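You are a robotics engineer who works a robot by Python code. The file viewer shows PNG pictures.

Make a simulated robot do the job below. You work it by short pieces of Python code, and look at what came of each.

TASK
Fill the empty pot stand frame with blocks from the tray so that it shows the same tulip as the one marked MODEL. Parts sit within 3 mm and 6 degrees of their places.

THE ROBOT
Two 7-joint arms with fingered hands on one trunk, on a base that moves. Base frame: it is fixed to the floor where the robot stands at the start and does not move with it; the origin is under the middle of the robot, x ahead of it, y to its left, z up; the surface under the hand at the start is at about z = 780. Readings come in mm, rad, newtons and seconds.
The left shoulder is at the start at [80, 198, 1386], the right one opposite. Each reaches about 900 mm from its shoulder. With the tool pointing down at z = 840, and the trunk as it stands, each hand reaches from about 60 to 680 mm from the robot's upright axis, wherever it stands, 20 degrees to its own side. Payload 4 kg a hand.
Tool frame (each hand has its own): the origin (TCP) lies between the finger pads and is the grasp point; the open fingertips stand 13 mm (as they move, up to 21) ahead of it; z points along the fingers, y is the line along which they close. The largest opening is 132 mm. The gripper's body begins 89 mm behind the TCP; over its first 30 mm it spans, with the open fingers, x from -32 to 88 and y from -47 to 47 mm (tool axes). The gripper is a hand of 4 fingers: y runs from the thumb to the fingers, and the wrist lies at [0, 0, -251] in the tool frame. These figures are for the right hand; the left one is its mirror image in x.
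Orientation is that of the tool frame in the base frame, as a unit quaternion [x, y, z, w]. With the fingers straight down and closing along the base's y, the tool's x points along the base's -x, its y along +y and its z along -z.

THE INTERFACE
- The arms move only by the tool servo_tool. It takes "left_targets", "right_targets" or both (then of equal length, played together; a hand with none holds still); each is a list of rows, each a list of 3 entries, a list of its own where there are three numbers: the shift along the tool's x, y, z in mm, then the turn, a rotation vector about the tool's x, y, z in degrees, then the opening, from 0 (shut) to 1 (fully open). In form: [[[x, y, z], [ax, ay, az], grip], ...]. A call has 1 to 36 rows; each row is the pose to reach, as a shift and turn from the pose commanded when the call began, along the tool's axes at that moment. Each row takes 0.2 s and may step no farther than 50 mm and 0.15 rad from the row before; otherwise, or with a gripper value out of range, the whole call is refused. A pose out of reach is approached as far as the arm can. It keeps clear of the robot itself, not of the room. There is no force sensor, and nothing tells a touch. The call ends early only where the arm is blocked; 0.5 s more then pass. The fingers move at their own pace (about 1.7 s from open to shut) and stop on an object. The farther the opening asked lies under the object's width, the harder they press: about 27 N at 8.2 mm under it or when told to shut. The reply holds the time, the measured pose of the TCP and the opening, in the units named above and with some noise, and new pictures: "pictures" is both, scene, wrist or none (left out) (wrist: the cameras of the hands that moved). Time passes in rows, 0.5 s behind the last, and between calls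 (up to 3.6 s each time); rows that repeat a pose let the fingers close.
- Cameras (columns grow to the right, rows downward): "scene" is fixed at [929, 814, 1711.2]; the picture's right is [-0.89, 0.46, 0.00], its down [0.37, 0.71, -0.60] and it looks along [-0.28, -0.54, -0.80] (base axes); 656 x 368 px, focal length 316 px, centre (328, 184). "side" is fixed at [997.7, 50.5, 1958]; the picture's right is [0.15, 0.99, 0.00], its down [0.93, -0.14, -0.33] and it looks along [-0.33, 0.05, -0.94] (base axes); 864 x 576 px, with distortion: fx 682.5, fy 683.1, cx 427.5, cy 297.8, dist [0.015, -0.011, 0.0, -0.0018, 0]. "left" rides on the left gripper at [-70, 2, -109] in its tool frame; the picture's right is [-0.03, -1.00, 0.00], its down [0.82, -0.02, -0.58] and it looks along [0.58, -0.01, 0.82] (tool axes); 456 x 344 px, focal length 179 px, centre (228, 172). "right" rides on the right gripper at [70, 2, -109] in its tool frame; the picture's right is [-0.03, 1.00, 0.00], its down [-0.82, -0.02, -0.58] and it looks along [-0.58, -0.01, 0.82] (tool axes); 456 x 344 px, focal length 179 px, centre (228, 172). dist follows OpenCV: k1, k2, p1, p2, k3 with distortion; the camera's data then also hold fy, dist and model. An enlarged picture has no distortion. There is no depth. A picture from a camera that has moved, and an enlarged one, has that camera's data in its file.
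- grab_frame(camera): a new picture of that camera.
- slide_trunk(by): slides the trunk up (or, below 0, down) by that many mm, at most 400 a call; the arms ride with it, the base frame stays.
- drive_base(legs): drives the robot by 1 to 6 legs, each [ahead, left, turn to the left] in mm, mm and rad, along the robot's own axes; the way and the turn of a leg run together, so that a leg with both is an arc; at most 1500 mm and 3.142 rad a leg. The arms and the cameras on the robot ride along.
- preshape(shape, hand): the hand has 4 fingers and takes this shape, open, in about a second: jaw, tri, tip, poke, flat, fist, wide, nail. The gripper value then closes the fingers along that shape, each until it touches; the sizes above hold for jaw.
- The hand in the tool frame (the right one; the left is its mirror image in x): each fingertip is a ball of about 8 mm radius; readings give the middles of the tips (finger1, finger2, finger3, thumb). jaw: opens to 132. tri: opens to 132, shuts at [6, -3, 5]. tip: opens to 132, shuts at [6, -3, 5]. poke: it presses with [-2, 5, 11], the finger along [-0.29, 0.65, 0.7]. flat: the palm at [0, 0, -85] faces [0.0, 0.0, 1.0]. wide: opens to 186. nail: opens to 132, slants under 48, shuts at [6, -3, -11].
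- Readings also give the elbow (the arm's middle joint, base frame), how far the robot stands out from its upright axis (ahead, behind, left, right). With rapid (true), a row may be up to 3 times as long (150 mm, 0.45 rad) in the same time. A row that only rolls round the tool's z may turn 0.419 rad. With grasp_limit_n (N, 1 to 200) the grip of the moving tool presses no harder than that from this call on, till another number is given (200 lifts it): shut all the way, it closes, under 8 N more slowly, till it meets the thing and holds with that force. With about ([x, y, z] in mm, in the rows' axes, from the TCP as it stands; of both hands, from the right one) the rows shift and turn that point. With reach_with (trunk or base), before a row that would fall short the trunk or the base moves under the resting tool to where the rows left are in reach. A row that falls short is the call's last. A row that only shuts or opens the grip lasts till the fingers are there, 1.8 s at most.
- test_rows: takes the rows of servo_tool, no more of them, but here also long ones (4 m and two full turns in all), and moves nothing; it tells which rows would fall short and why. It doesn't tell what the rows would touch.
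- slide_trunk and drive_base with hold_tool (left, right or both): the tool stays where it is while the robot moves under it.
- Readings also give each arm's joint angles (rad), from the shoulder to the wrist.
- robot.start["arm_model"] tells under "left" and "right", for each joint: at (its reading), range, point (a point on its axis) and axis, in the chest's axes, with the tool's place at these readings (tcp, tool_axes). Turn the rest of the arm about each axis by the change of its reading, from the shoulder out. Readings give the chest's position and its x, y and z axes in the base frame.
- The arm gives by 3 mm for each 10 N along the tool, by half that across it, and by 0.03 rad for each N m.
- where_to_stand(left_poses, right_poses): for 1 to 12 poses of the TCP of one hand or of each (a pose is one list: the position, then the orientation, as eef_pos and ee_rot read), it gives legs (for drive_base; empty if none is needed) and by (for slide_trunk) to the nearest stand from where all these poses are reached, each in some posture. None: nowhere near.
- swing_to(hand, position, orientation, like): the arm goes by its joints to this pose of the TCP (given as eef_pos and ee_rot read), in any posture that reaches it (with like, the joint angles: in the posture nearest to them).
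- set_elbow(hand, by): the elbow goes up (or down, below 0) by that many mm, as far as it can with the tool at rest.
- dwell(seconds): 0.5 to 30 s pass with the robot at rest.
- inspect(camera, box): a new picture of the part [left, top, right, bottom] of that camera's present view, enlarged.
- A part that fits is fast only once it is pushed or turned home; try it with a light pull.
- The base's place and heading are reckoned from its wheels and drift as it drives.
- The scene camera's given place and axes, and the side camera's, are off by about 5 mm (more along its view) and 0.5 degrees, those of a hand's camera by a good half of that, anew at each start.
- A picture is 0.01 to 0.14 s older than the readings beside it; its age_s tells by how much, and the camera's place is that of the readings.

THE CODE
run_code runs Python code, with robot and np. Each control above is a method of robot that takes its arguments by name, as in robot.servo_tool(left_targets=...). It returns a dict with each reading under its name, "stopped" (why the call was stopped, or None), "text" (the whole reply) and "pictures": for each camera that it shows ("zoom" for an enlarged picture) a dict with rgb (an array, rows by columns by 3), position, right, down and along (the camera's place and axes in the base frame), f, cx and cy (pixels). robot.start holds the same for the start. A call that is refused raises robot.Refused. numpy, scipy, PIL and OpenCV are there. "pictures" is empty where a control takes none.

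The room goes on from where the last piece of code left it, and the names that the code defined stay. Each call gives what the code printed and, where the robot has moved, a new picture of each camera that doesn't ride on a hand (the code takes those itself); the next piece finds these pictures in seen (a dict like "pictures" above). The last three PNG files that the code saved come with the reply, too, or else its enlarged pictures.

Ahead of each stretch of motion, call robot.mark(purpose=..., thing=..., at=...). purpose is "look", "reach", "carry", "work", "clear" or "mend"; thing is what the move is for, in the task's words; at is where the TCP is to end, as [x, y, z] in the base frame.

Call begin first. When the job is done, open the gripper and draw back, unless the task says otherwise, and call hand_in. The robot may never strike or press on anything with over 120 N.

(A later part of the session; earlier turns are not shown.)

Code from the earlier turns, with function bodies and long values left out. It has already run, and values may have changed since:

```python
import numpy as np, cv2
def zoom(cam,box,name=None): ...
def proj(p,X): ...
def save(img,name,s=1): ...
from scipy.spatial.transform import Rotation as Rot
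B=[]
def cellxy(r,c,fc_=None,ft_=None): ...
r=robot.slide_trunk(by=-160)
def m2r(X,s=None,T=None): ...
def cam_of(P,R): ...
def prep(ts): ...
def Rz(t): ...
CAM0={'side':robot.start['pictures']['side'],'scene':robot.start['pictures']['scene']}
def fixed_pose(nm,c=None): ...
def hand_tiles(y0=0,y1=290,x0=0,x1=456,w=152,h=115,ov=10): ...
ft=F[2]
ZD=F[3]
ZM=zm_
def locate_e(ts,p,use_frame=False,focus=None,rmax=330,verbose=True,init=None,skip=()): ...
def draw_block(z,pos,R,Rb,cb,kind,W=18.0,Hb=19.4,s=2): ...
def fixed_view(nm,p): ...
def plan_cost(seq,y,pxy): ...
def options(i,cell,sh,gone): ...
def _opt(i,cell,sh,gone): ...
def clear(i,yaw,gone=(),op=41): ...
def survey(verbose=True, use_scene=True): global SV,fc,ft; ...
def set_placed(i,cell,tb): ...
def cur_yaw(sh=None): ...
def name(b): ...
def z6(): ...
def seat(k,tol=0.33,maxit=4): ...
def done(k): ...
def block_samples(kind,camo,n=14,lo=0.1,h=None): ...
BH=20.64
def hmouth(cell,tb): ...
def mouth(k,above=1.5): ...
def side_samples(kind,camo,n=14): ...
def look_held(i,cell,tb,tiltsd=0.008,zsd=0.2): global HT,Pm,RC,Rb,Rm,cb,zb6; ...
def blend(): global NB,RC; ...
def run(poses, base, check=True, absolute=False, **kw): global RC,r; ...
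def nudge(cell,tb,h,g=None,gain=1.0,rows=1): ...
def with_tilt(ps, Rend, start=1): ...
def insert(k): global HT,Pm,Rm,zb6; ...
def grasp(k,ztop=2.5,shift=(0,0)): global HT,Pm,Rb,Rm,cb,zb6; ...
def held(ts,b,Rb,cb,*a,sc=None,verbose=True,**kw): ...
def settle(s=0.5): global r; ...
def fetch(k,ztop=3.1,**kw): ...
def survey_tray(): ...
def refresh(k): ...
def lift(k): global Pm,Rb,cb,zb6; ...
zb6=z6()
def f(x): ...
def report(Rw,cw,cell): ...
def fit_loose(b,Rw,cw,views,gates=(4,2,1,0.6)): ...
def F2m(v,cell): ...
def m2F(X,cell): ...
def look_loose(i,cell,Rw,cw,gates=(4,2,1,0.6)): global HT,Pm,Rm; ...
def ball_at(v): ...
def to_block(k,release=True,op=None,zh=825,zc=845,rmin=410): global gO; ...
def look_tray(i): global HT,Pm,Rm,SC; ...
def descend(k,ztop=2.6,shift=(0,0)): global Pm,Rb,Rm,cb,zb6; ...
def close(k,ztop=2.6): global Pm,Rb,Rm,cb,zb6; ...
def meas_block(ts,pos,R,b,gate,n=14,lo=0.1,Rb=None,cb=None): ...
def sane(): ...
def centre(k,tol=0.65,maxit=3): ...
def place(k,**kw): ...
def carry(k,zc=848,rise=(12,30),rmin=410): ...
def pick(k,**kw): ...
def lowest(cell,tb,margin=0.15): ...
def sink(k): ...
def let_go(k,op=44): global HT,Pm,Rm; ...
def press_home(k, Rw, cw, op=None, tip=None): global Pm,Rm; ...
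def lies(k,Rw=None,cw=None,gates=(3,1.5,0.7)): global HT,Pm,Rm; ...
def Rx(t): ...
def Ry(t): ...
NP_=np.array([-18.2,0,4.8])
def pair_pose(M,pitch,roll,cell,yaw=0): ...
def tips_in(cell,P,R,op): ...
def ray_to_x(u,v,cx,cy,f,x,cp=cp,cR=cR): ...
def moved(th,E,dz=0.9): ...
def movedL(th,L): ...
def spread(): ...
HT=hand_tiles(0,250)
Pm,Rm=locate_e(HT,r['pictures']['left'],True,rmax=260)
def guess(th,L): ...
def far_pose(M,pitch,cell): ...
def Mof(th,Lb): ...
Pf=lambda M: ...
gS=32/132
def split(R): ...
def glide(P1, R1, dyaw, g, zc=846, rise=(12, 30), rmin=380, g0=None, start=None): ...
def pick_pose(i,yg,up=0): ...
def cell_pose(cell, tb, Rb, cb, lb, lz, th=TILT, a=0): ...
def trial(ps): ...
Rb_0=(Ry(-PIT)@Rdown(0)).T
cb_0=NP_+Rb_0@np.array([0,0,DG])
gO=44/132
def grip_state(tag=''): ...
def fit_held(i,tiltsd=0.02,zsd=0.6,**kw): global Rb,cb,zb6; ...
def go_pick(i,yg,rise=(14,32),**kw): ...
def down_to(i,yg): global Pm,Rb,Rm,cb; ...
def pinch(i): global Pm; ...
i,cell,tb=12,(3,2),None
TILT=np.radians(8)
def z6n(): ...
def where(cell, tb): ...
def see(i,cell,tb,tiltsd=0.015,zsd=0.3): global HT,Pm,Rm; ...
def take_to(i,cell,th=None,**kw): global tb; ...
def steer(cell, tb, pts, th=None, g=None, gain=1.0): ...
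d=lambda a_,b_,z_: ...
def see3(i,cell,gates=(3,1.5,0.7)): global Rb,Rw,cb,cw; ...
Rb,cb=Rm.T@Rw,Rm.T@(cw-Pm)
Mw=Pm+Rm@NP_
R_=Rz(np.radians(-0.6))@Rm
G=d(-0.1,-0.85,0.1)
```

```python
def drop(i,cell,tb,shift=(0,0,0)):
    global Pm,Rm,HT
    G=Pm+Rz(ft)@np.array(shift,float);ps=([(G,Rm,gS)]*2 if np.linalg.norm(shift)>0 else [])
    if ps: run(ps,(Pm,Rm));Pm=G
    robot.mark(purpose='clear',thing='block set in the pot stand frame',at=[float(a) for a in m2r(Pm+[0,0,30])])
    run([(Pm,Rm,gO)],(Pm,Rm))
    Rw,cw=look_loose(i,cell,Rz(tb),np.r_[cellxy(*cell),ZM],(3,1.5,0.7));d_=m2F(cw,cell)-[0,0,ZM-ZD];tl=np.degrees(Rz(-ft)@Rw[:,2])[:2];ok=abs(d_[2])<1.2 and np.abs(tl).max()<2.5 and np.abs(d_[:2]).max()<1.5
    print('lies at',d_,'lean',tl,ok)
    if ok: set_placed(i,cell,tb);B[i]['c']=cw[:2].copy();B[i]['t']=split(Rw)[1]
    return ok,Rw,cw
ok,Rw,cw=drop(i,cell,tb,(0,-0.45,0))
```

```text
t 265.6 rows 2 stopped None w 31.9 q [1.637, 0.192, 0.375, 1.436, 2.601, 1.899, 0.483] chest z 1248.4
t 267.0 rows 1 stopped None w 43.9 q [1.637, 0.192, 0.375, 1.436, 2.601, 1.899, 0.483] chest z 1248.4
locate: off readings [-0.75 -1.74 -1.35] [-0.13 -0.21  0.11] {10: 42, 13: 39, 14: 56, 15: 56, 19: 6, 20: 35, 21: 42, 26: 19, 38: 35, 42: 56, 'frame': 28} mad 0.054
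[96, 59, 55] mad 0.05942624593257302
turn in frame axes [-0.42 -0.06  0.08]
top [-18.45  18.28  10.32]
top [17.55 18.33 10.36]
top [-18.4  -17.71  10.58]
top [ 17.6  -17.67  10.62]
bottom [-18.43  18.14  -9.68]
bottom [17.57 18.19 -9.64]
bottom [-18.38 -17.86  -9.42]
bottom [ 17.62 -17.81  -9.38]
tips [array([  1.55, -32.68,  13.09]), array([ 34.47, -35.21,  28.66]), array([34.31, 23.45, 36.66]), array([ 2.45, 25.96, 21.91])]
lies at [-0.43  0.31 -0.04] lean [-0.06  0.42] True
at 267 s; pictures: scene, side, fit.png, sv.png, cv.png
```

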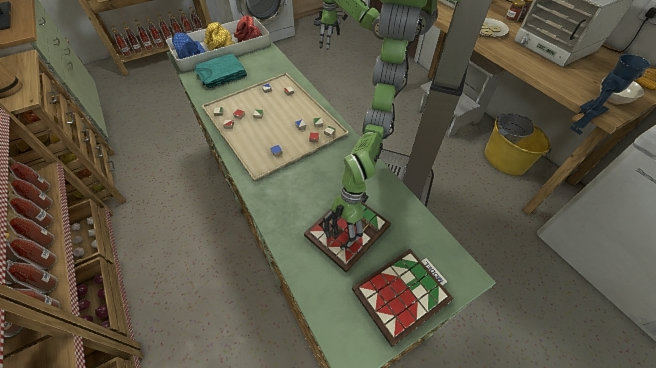

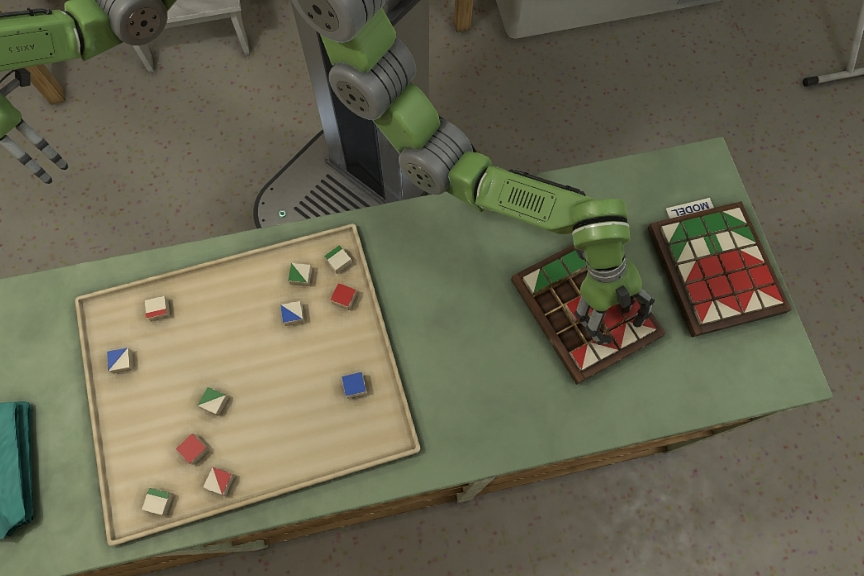

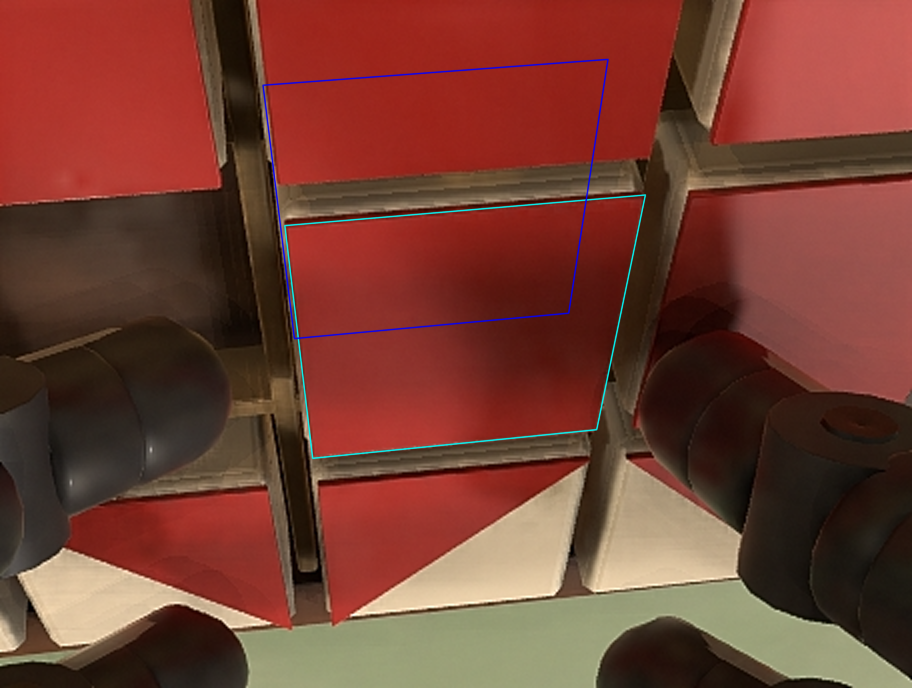

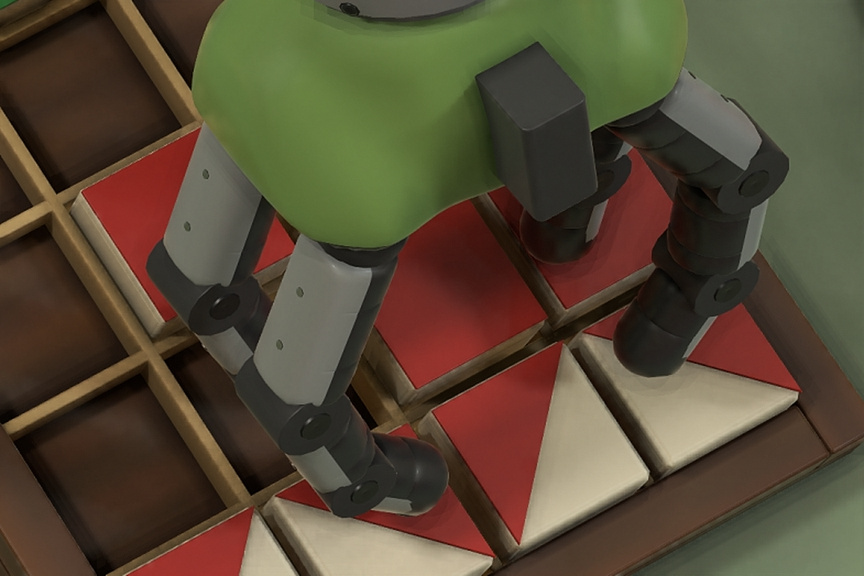

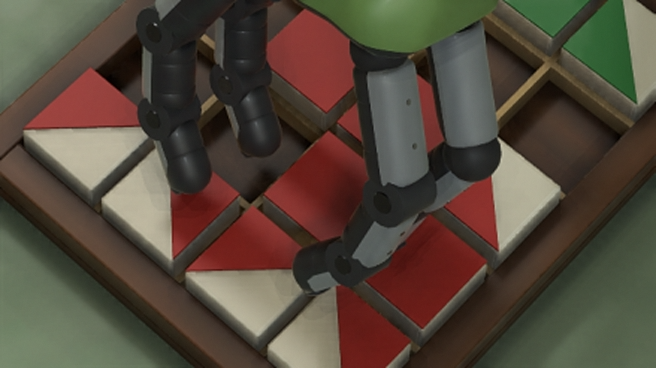

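```python
def get(i,yg,**kw):
    yg=go_pick(i,yg,**kw);survey(False);down_to(i,yg);e=Rb_0.T@(cb-cb_0);save(zb6[0],'pick',1.3)
    if np.abs(e).max()<2.5:
        e,ln=pinch(i);save(zb6[0],'held',1.3);return np.abs(e[:2]).max()<1.5 and -0.6<e[2]<1.8 and np.abs(ln).max()<3
    return False
i,cell=18,(3,1);ok=get(18,38);print(ok)
```

```text
t 272.1 rows 20 stopped None w 44.4 q [0.068, 0.878, 0.016, 0.798, 2.054, 1.979, 2.311] chest z 1249.3
locate: off readings [-2.3  -0.43 -0.23] [-0.14 -0.1   0.13] {16: 42, 18: 56, 22: 27, 23: 42} mad 0.062
   actual minus commanded turn [ 0.18 -0.06 -0.13]
   block 18 in tool [-23.32   3.94  19.57] yaw off 0.18 tool lean [19.24 14.94]
   its own fit differs by [0.11 0.02 0.43] [-0.    0.06 -0.01]
frame moved [0.02 0.06] 0.01 n 79
  placed 12 (3, 2) off [-0.41  0.23] yaw -0.04 height -0.21 tilt [ 0.01 -0.06] [56, 56]
t 273.0 rows 4 stopped None w 44.4 q [0.07, 0.942, -0.049, 0.709, 2.11, 1.866, 2.402] chest z 1249.3
held top [-18.36  -0.64   2.58] bottom [-27.11  -0.58  21.28] lean [24.29 -0.17] n 96 0 0 mad 0.03 bot/side res [0 0]
    block in pinch: ahead,left [-1.22  0.63] depth 2.05 lean [0.08 0.17] yaw 0.11
t 274.3 rows 2 stopped None w 29.2 q [0.07, 0.934, -0.045, 0.719, 2.108, 1.871, 2.398] chest z 1249.3
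[[-18.4, 23.3, 4.5], [17.8, 6.9, 0.1], [18.0, -8.0, -0.5], [-18.2, -24.0, 4.4]]
held top [-16.93  -0.42   1.44] bottom [-25.52  -0.18  20.2 ] lean [23.86 -0.67] n 85 16 0 mad 0.016 bot/side res [0. 0.]
    block in pinch: ahead,left [-0.4   0.41] depth 3.69 lean [-0.39  0.67] yaw -0.07
True
at 274 s; pictures: scene, side, pick.png, held.png
```

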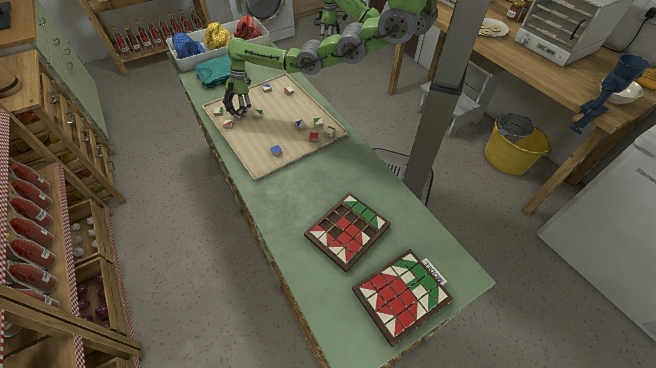

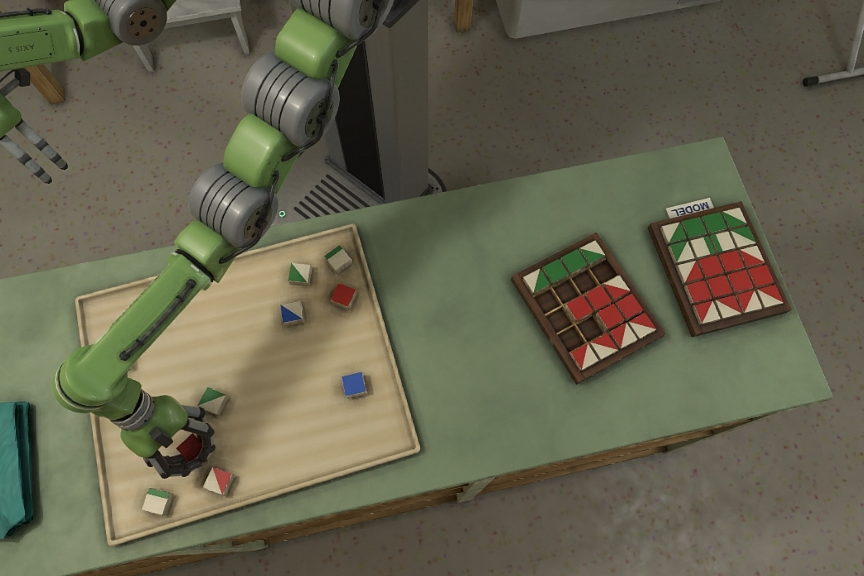

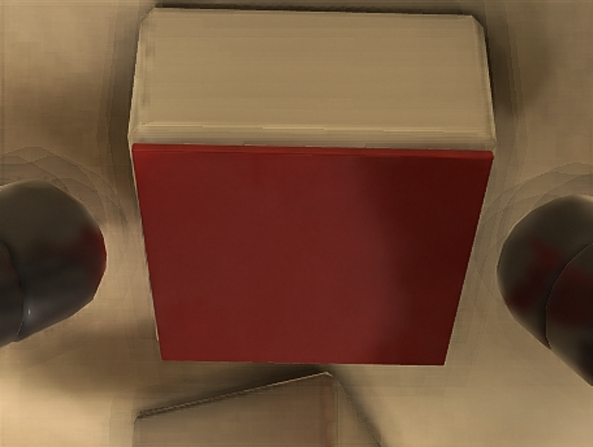

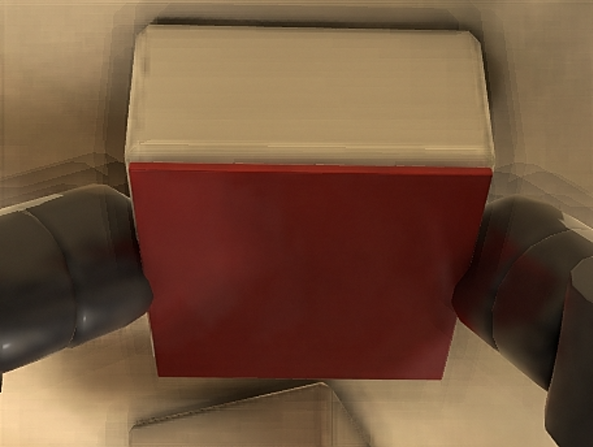

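```python
def corners(cell):
    Rw=Rm@Rb;F=Rz(-ft)@Rw@Rz(ft-tb);c=m2F(Pm+Rm@cb,cell);C=np.array([c+F@[18*sa,18*sb,-BH] for sb in (-1,1) for sa in (-1,1)])
    print('   near-low',C[0],'far-low',C[1],'near-high',C[2],'far-high',C[3]);return C
def see4(i,cell,gates=(3,1.5,0.7)):
    global Pm,Rm,Rb,cb,HT
    HT=hand_tiles(0,230);Pm,Rm=locate_e(HT,r['pictures']['left'],True,rmax=260);ph,Rh_=cam_of(Pm,Rm);X=Pm+Rm@cb;vs=[]
    for nm,w,h in (('side',108,72),('scene',72,41)):
        u=proj(fixed_view(nm,CAM0[nm]),X);vs.append((prep([zoom(nm,[int(u[0]-w/2),int(u[1]-h/2),int(u[0]+w/2),int(u[1]+h/2)])]),*fixed_pose(nm)))
    zh=z6n();Rw,cw=fit_loose(B[i],Rm@Rb,X,[(zh,ph,Rh_)]+vs,gates)
    R1,c1=held(zh,B[i],Rm.T@Rw,Rm.T@(cw-Pm),tiltsd=0.1,zsd=1.5,verbose=False,gates=(1.5,0.7));print('   hand-only fit: bottom differs by',Rz(-ft)@(Rm@(c1-BH*R1[:,2])+Pm-(cw-BH*Rw[:,2])))
    Rb,cb=Rm.T@Rw,Rm.T@(cw-Pm);grip_state();st=where(cell,tb);corners(cell)
    save(np.hstack([cv2.resize(draw_block(zh[0],ph,Rh_,Rw,cw,B[i]['kind'],Hb=20.3),(608,458)),cv2.resize(vs[0][0][0]['rgb'],(687,458))]),'fit');return st
def steer(cell,tb,pts,th=None,a=0.2,gain=1.0,turn=True):
    Rt=cell_pose(cell,tb,Rb,cb,0,0,TILT if th is None else th)[1];dv=Rz(-ft)@Rot.from_matrix(Rt@Rm.T).as_rotvec();dv*=(np.abs(dv)>[0.02,0.035,0.005])*turn;R=Rot.from_rotvec(Rz(ft)@dv).as_matrix()@Rm
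    X=cb+Rb@Rz(ft-tb)@np.array([0,-18,-BH]);Xm=cb+Rb@np.array([0,0,-BH]);now=m2F(Pm+Rm@X,cell);da=0.5*(Rz(-ft)@R@(Xm-X))[0]
    return [(F2m((now[0]+gain*(a-da-now[0]),lb,lz),cell)-R@X,R,gS) for lb,lz in pts]
st=take_to(i,cell)
if np.abs(st[0][0])<3 and abs(st[0][1]+17.3)<3 and st[0][2]>8:
    run(steer(cell,tb,[(-17.3,8),(-17.2,3),(-17.2,1.8),(-17.2,1.8)],a=0.5),(Pm,Rm));st=see4(i,cell)
```

```text
t 278.8 rows 20 stopped None w 32.2 q [1.543, 0.131, 0.429, 1.501, 2.515, 1.965, 0.546] chest z 1247.9
[[-18.4, 24.0, 4.9], [17.7, 21.4, 5.4], [18.1, -22.2, 5.2], [-18.7, -24.8, 4.9]]
locate: off readings [ 0.36 -3.1  -0.31] [-0.13 -0.23  0.03] {10: 15, 12: 50, 13: 56, 14: 56, 15: 56, 19: 42, 21: 42, 'frame': 26} mad 0.053
   actual minus commanded turn [-0.13  0.04  0.21]
held top [-16.84   0.13   2.63] bottom [-25.31   0.11  21.45] lean [23.52  0.07] n 86 16 0 mad 0.025 bot/side res [0.05 0.  ]
    block in pinch: ahead,left [ 0.18 -0.13] depth 2.65 lean [-0.76 -0.07] yaw 0.2
>> cell (3, 1) low edge [  3.28 -18.7   13.97] high edge [ 2.99 16.89 19.37] roll,pitch [ 8.63 -0.26] yaw 0.44 thumb z 37.9
at 279 s; pictures: scene, side, 2268_zoom.png, 2269_zoom.png, 2270_zoom.png
```

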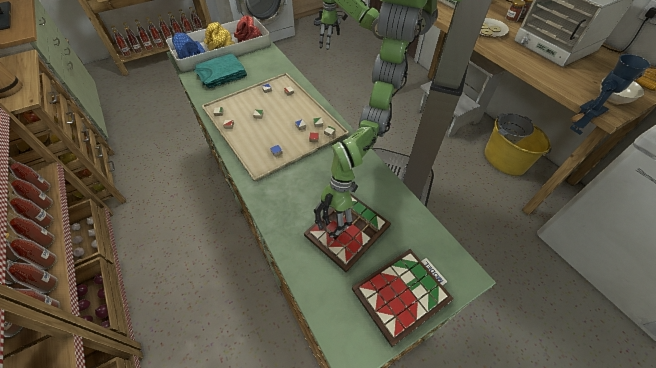

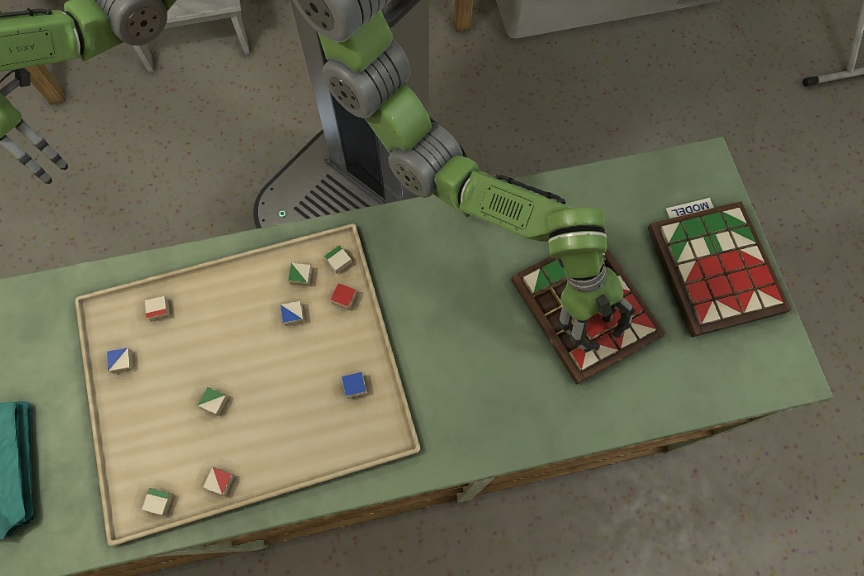

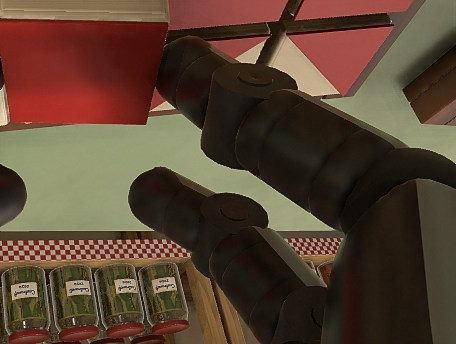

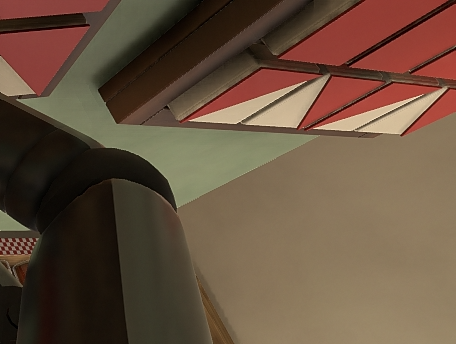

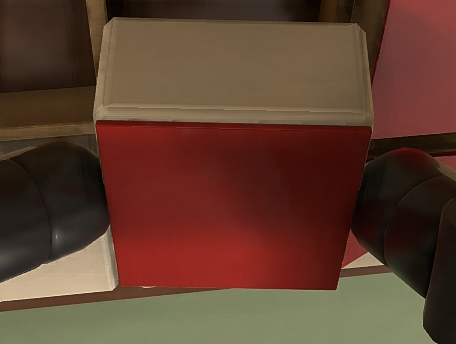

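```python
run(steer(cell,tb,[(-17.5,11.5),(-17.2,5),(-17.2,1.8),(-17.2,1.8)],a=0.5),(Pm,Rm));st=see4(i,cell)
```

```text
t 280.6 rows 4 stopped None w 31.7 q [1.546, 0.117, 0.414, 1.504, 2.538, 1.927, 0.553] chest z 1247.9
locate: off readings [-1.53 -3.03 -0.62] [-0.11 -0.2   0.  ] {7: 24, 10: 19, 12: 36, 13: 56, 14: 56, 15: 56, 19: 35, 20: 17, 21: 42, 'frame': 24} mad 0.05
[84, 59, 50] mad 0.07240540649506699
   hand-only fit: bottom differs by [ 0.57  0.22 -0.27]
    block in pinch: ahead,left [-0.2  -0.13] depth 2.88 lean [-0.41  0.36] yaw 0.24
>> cell (3, 1) low edge [ -0.96 -18.84   1.52] high edge [-0.96 16.79  6.67] roll,pitch [8.21 0.1 ] yaw 0.0 thumb z 25.12
   near-low [-18.96 -18.84   1.55] far-low [ 17.04 -18.84   1.49] near-high [-18.96  16.79   6.69] far-high [17.04 16.8   6.64]
at 281 s; pictures: scene, side, fit.png
```

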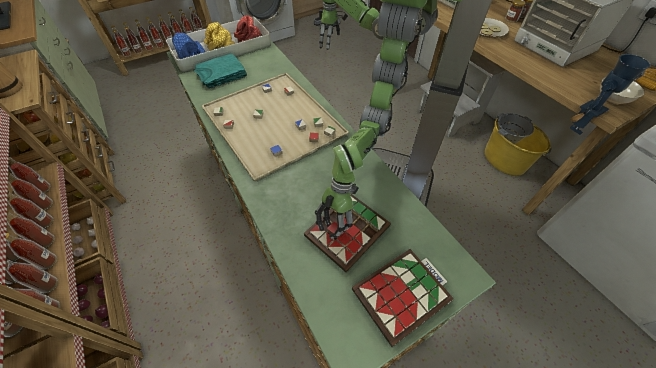

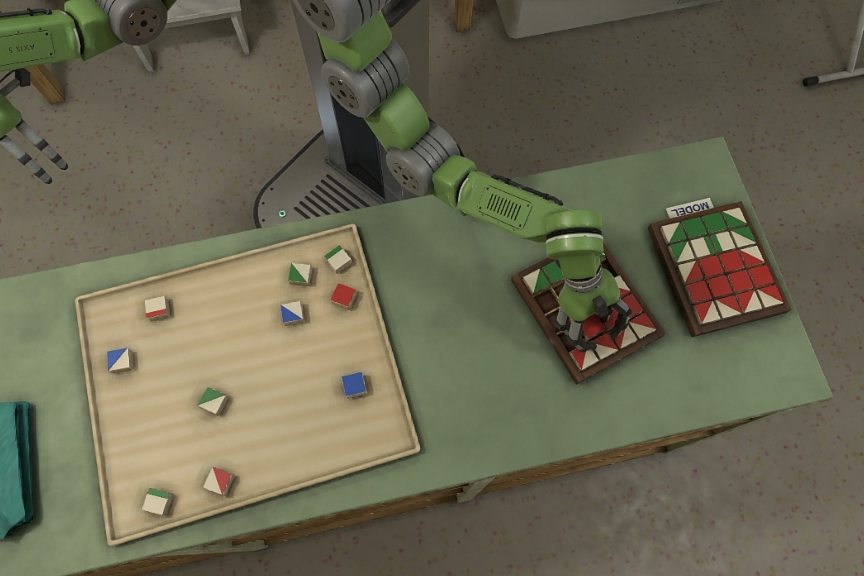

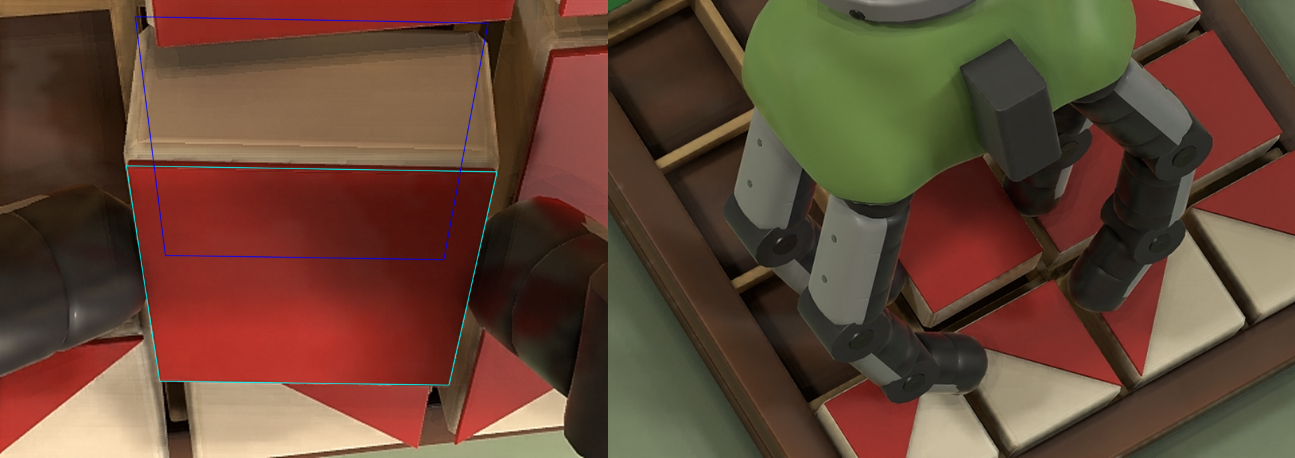

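```python
run(steer(cell,tb,[(-17.55,1.3),(-17.55,1.3)],a=0.1,turn=False),(Pm,Rm));st=see4(i,cell)
```

```text
t 281.2 rows 2 stopped None w 32.3 q [1.548, 0.124, 0.412, 1.499, 2.539, 1.923, 0.553] chest z 1247.9
locate: off readings [-0.83 -2.07 -0.73] [-0.13 -0.35  0.03] {7: 22, 10: 19, 12: 40, 13: 56, 14: 56, 15: 56, 19: 36, 20: 16, 21: 42, 'frame': 26} mad 0.051
[84, 59, 50] mad 0.06388566124256526
   hand-only fit: bottom differs by [ 0.6   0.11 -0.31]
    block in pinch: ahead,left [-0.18 -0.08] depth 2.86 lean [-0.47  0.13] yaw 0.27
>> cell (3, 1) low edge [  0.36 -17.68   1.53] high edge [ 0.34 17.92  6.83] roll,pitch [8.46 0.01] yaw 0.03 thumb z 25.21
   near-low [-17.64 -17.69   1.53] far-low [ 18.36 -17.67   1.53] near-high [-17.66  17.91   6.83] far-high [18.34 17.94  6.83]
at 281 s; pictures: scene, side, fit.png
```

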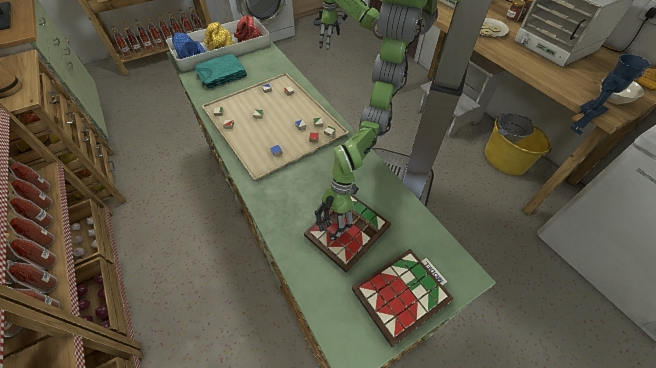

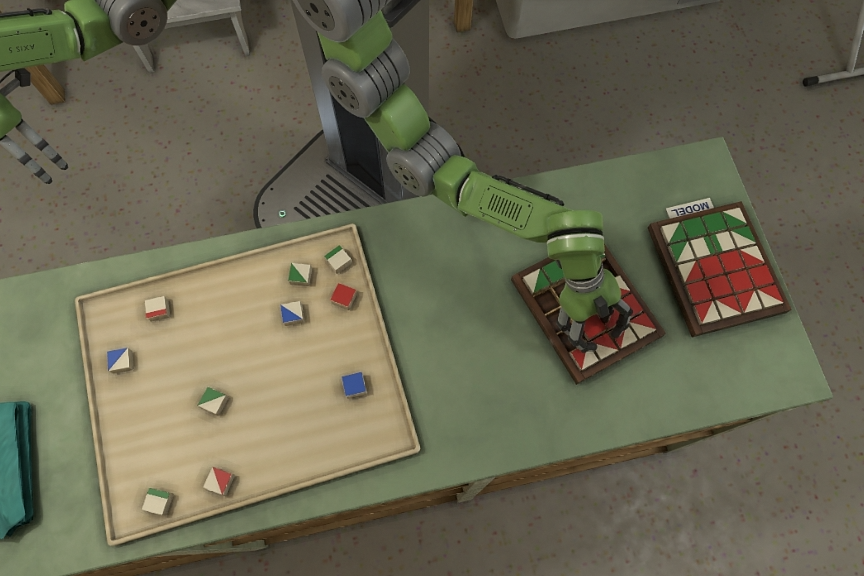

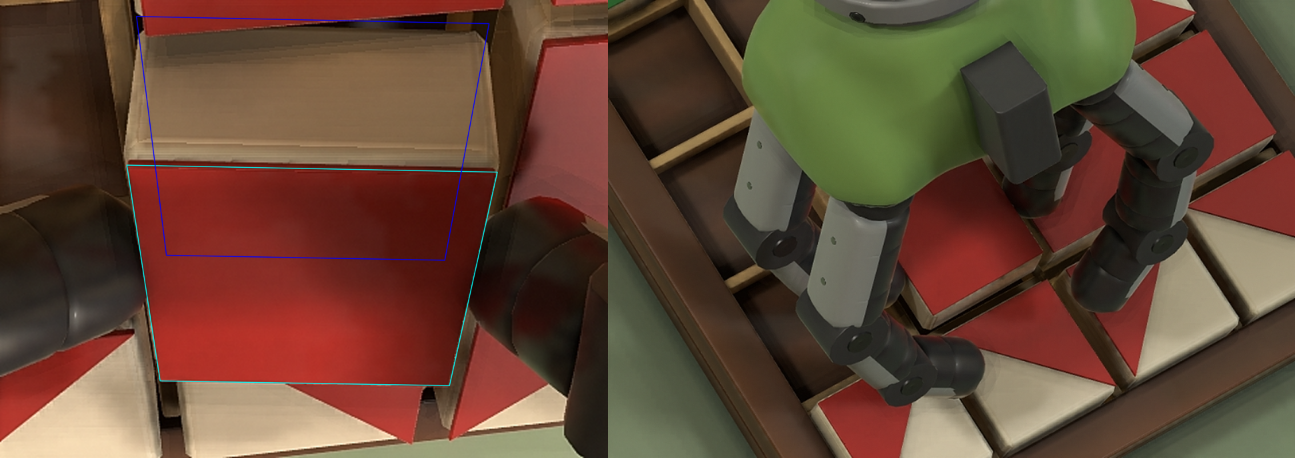

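```python
run(steer(cell,tb,[(-17.65,-1),(-17.8,-3.1),(-17.85,-3.3)],a=0.25,turn=False),(Pm,Rm));st=see4(i,cell)
```

```text
t 281.9 rows 3 stopped None w 32.2 q [1.55, 0.122, 0.403, 1.497, 2.548, 1.908, 0.56] chest z 1247.9
locate: off readings [-0.65 -2.35  0.27] [-0.11 -0.22 -0.  ] {7: 28, 10: 20, 12: 31, 13: 56, 14: 56, 15: 56, 19: 28, 20: 22, 21: 42, 'frame': 26} mad 0.057
[79, 59, 54] mad 0.06453058391872317
   hand-only fit: bottom differs by [ 0.45  0.08 -0.26]
    block in pinch: ahead,left [-0.17 -0.08] depth 2.86 lean [-0.54  0.19] yaw 0.28
>> cell (3, 1) low edge [ -0.03 -17.52  -2.43] high edge [-0.05 18.09  2.84] roll,pitch [ 8.41 -0.02] yaw 0.03 thumb z 21.25
   near-low [-18.03 -17.53  -2.43] far-low [ 17.97 -17.51  -2.42] near-high [-18.05  18.08   2.83] far-high [17.95 18.1   2.85]
at 282 s; pictures: scene, side, fit.png
```

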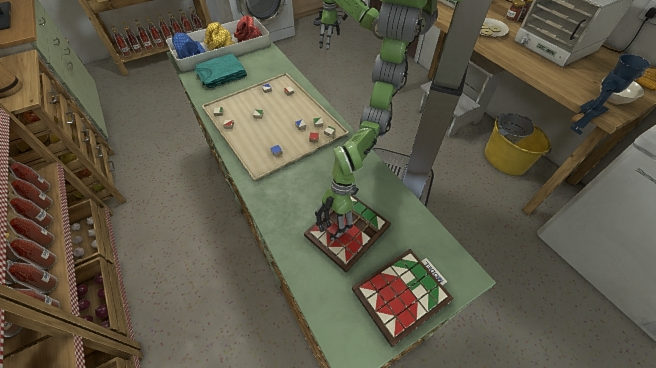

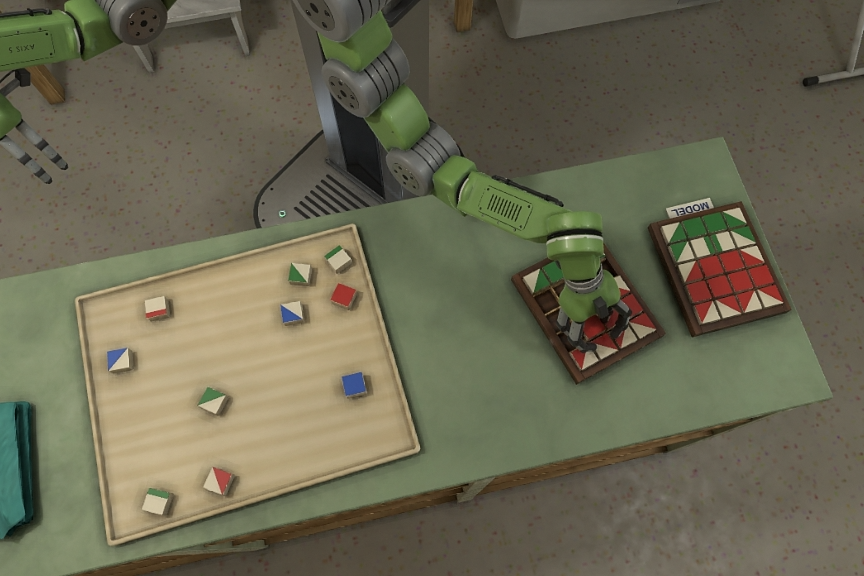

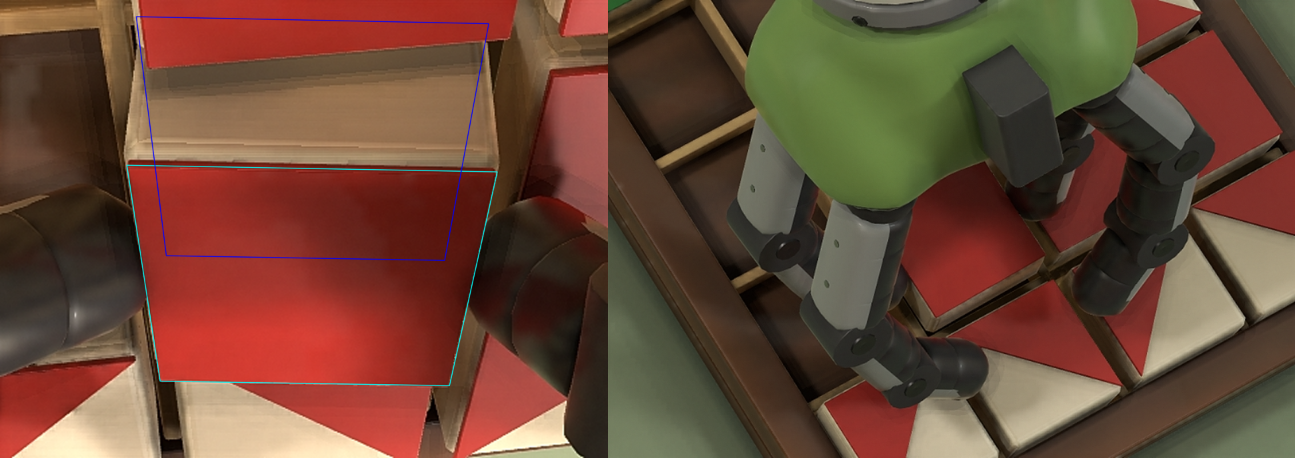

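```python
ok,Rw,cw=drop(i,cell,tb,(0.05,-0.6,-0.5))
```

```text
t 282.4 rows 2 stopped None w 32.2 q [1.548, 0.119, 0.403, 1.499, 2.548, 1.906, 0.562] chest z 1247.9
t 283.7 rows 1 stopped None w 44.4 q [1.548, 0.119, 0.401, 1.497, 2.55, 1.906, 0.564] chest z 1247.9
locate: off readings [-1.43 -1.78 -1.95] [-0.16 -0.09 -0.02] {7: 35, 10: 23, 12: 40, 13: 56, 14: 56, 15: 56, 19: 19, 20: 42, 21: 42, 'frame': 24} mad 0.054
[96, 64, 52] mad 0.06651567559513387
turn in frame axes [-0.47 -0.08  0.02]
top [17.65 18.02 10.34]
top [ 17.66 -17.98  10.64]
top [-18.35  18.01  10.3 ]
top [-18.34 -17.99  10.59]
bottom [17.67 17.86 -9.66]
bottom [ 17.68 -18.14  -9.36]
bottom [-18.33  17.85  -9.7 ]
bottom [-18.32 -18.15  -9.41]
tips [array([  0.01, -31.96,  10.9 ]), array([ 32.58, -32.6 ,  26.34]), array([31.94, 23.6 , 35.29]), array([ 0.07, 27.39, 19.77])]
lies at [-0.35  0.02 -0.04] lean [-0.08  0.47] True
at 284 s; pictures: scene, side, fit.png, sv.png, cv.png
```

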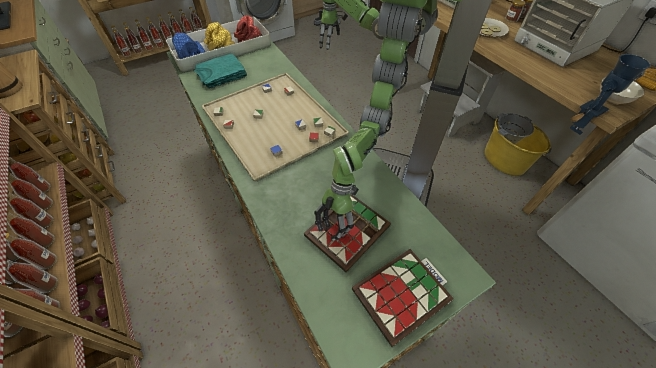

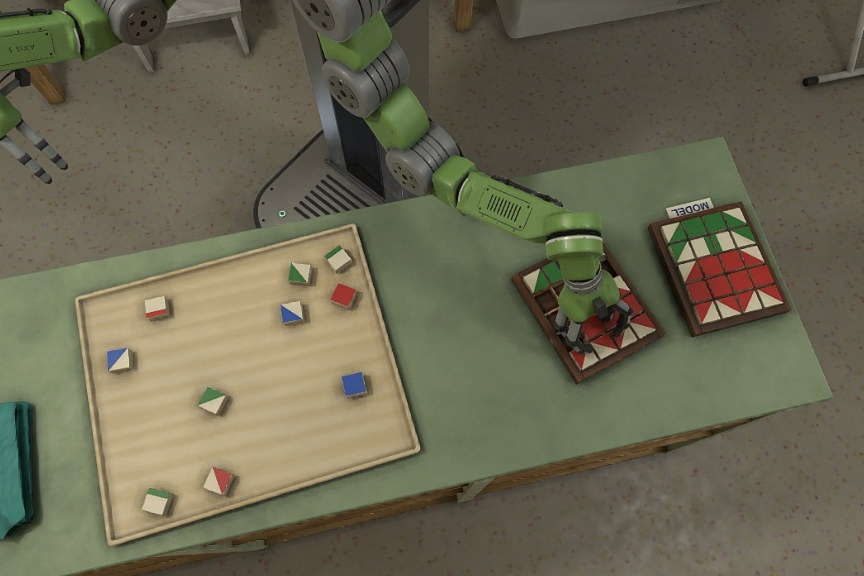

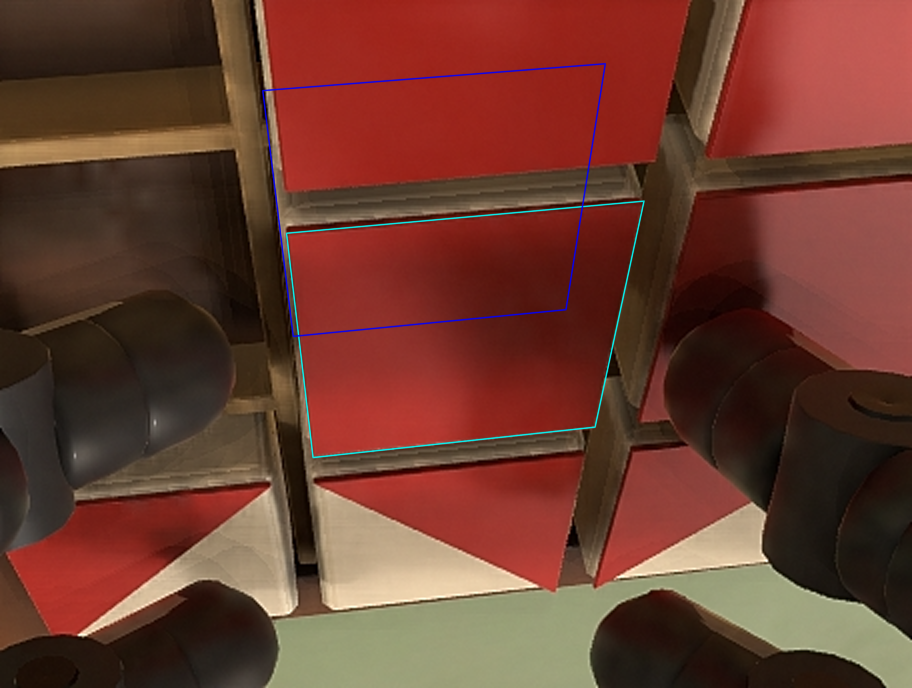

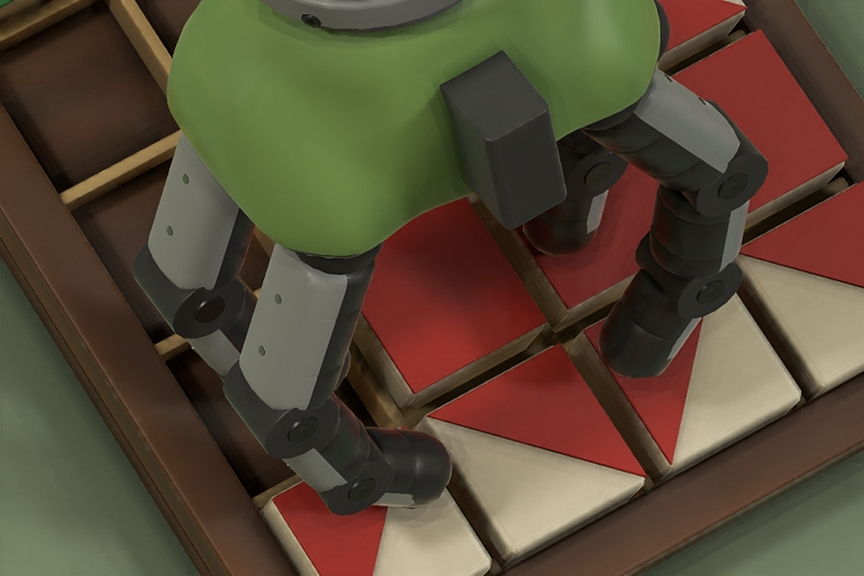

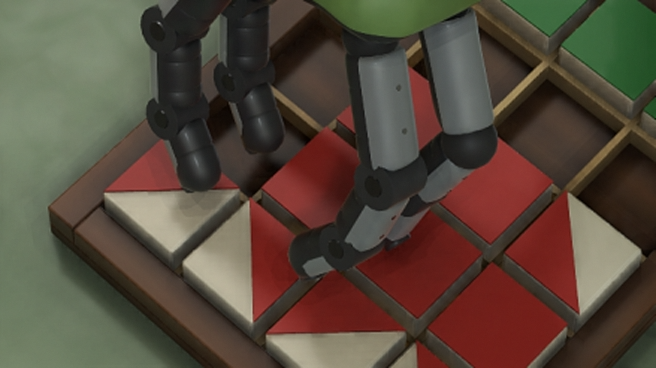

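```python
i,cell=16,(1,3);ok=get(16,58);print(ok)
if ok:
    st=take_to(i,cell)
    if np.abs(st[0][0])<4 and abs(st[0][1]+17.3)<4 and st[0][2]>9:
        run(steer(cell,tb,[(-17.5,11.5),(-17.6,5),(-17.6,2.0),(-17.6,2.0)],a=0.5),(Pm,Rm));st=see4(i,cell)
```

```text
t 288.7 rows 19 stopped None w 44.4 q [0.026, 0.621, 0.159, 1.063, 1.714, 2.487, 2.283] chest z 1247.3
locate: off readings [-1.6   0.12 -1.21] [-0.04 -0.12  0.06] {4: 42, 16: 36, 22: 9} mad 0.042
   actual minus commanded turn [ 0.01  0.01 -0.07]
   block 16 in tool [-25.51   2.96  17.3 ] yaw off 0.08 tool lean [12.78 20.57]
   its own fit differs by [-0.03  0.02 -0.12] [-0.01  0.    0.08]
frame moved [0.02 0.07] 0.01 n 64
  placed 18 (3, 1) off [-0.34 -0.03] yaw 0.0 height -0.08 tilt [-0.43 -0.04] [56, 56]
t 289.6 rows 4 stopped None w 44.4 q [0.026, 0.653, 0.099, 1.037, 1.791, 2.395, 2.375] chest z 1247.3
held top [-18.57  -0.53   2.09] bottom [-27.3   -0.51  20.8 ] lean [24.21 -0.04] n 38 0 0 mad 0.013 bot/side res [0 0]
    block in pinch: ahead,left [-1.43  0.53] depth 2.25 lean [-0.    0.04] yaw 0.06
t 290.9 rows 2 stopped None w 28.6 q [0.023, 0.649, 0.101, 1.038, 1.787, 2.398, 2.375] chest z 1247.3
[[-18.7, 23.2, 5.6], [17.9, 6.8, -1.7], [17.7, -7.3, -0.1], [-18.2, -24.7, 5.1]]
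held top [-16.44   0.1    2.35] bottom [-24.83   0.04  21.21] lean [23.3   0.16] n 37 16 0 mad 0.02 bot/side res [0.01 0.  ]
    block in pinch: ahead,left [ 0.62 -0.09] depth 2.92 lean [-1.   -0.16] yaw -0.0
True
t 296.3 rows 21 stopped None w 29.3 q [1.812, 0.019, 0.468, 1.62, 2.576, 2.079, 0.262] chest z 1247.4
[[-18.0, 23.5, 5.1], [18.4, 16.8, 4.4], [17.7, -16.9, 4.3], [-18.2, -24.7, 5.1]]
locate: off readings [-1.17 -2.11 -1.09] [-0.09 -0.28  0.03] {1: 55, 3: 56, 8: 42, 11: 42, 12: 35, 13: 56, 14: 17, 15: 17, 18: 25, 19: 33, 20: 16, 21: 18, 26: 24, 30: 42, 34: 42, 35: 35, 'frame': 34} mad 0.07
   actual minus commanded turn [-0.19 -0.27  0.24]
held top [-16.2    0.25   3.82] bottom [-24.96   0.51  22.51] lean [24.31 -0.71] n 60 16 0 mad 0.046 bot/side res [0.08 0.  ]
    block in pinch: ahead,left [ 1.45 -0.25] depth 1.69 lean [0.11 0.71] yaw -0.39
>> cell (1, 3) low edge [  0.63 -21.47  14.24] high edge [ 0.7  14.28 18.54] roll,pitch [6.86 0.95] yaw -0.06 thumb z 38.29
at 296 s; pictures: scene, side, pick.png, held.png
```

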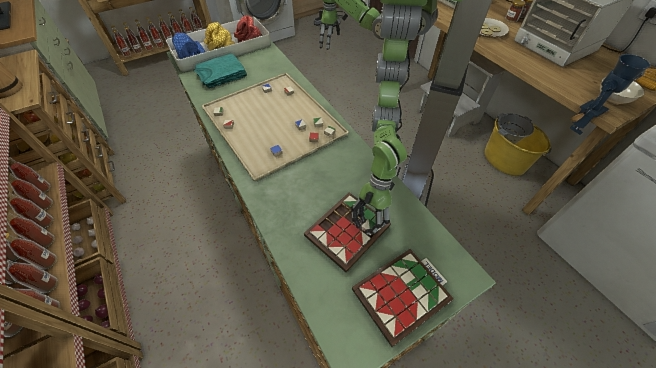

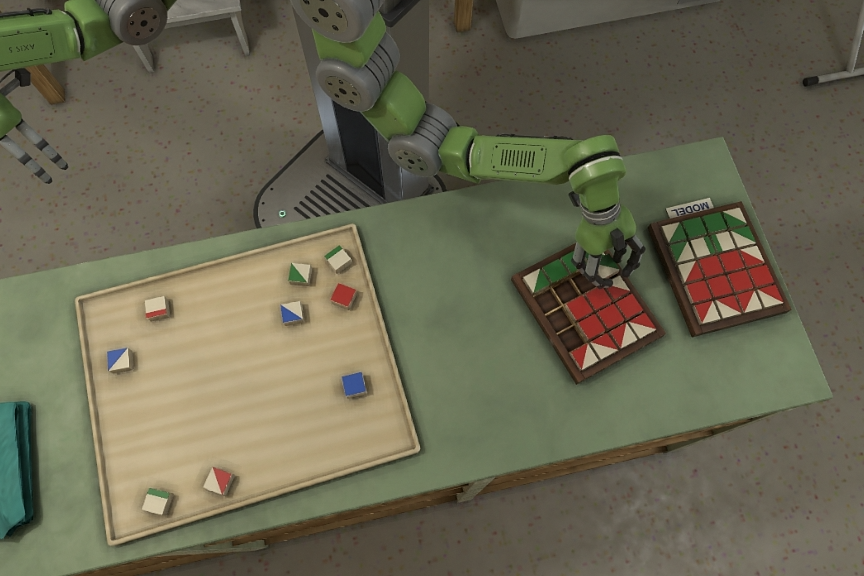

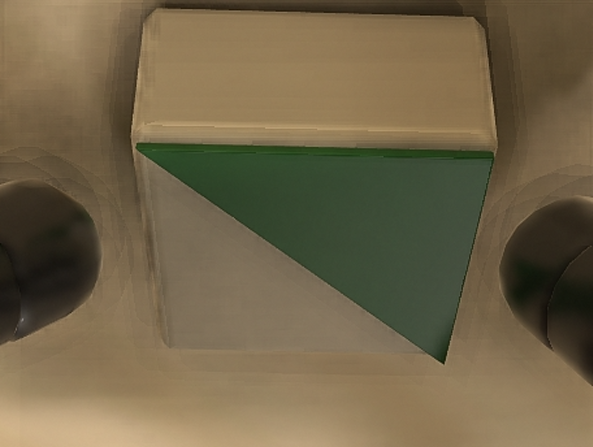

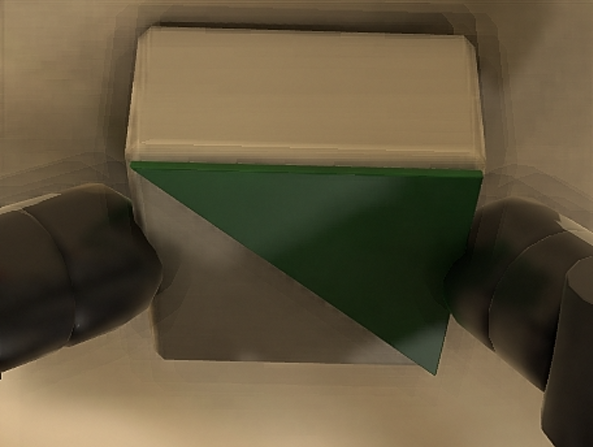

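```python
run(steer(cell,tb,[(-18,11.5),(-17.5,5),(-17.5,2.0),(-17.5,2.0)],a=0.5,turn=False),(Pm,Rm));print(r['left_fingertips']);st=see4(i,cell)
```

```text
t 297.6 rows 4 stopped None w 31.3 q [1.819, 0.024, 0.443, 1.606, 2.606, 2.03, 0.278] chest z 1247.4
[[-18.0, 23.5, 5.1], [17.7, 21.3, 4.6], [18.0, -21.7, 4.9], [-17.6, -25.3, 5.2]]
locate: off readings [-0.01 -2.81 -1.28] [-0.16 -0.3  -0.02] {1: 56, 3: 56, 8: 42, 10: 13, 11: 22, 12: 13, 13: 56, 14: 9, 15: 32, 18: 13, 19: 42, 20: 7, 21: 35, 26: 14, 30: 42, 34: 41, 35: 31, 'frame': 27} mad 0.066
[57, 49, 21] mad 0.06585462428575321
   hand-only fit: bottom differs by [ 0.44 -0.01 -0.16]
    block in pinch: ahead,left [ 1.79 -0.09] depth 1.13 lean [0.98 0.15] yaw -0.12
>> cell (1, 3) low edge [  1.11 -17.11   1.78] high edge [ 1.03 18.59  6.41] roll,pitch [7.39 1.85] yaw 0.25 thumb z 26.49
   near-low [-16.88 -17.22   2.35] far-low [ 19.1  -16.99   1.21] near-high [-16.96  18.48   6.98] far-high [19.02 18.71  5.84]
at 298 s; pictures: scene, side, fit.png
```

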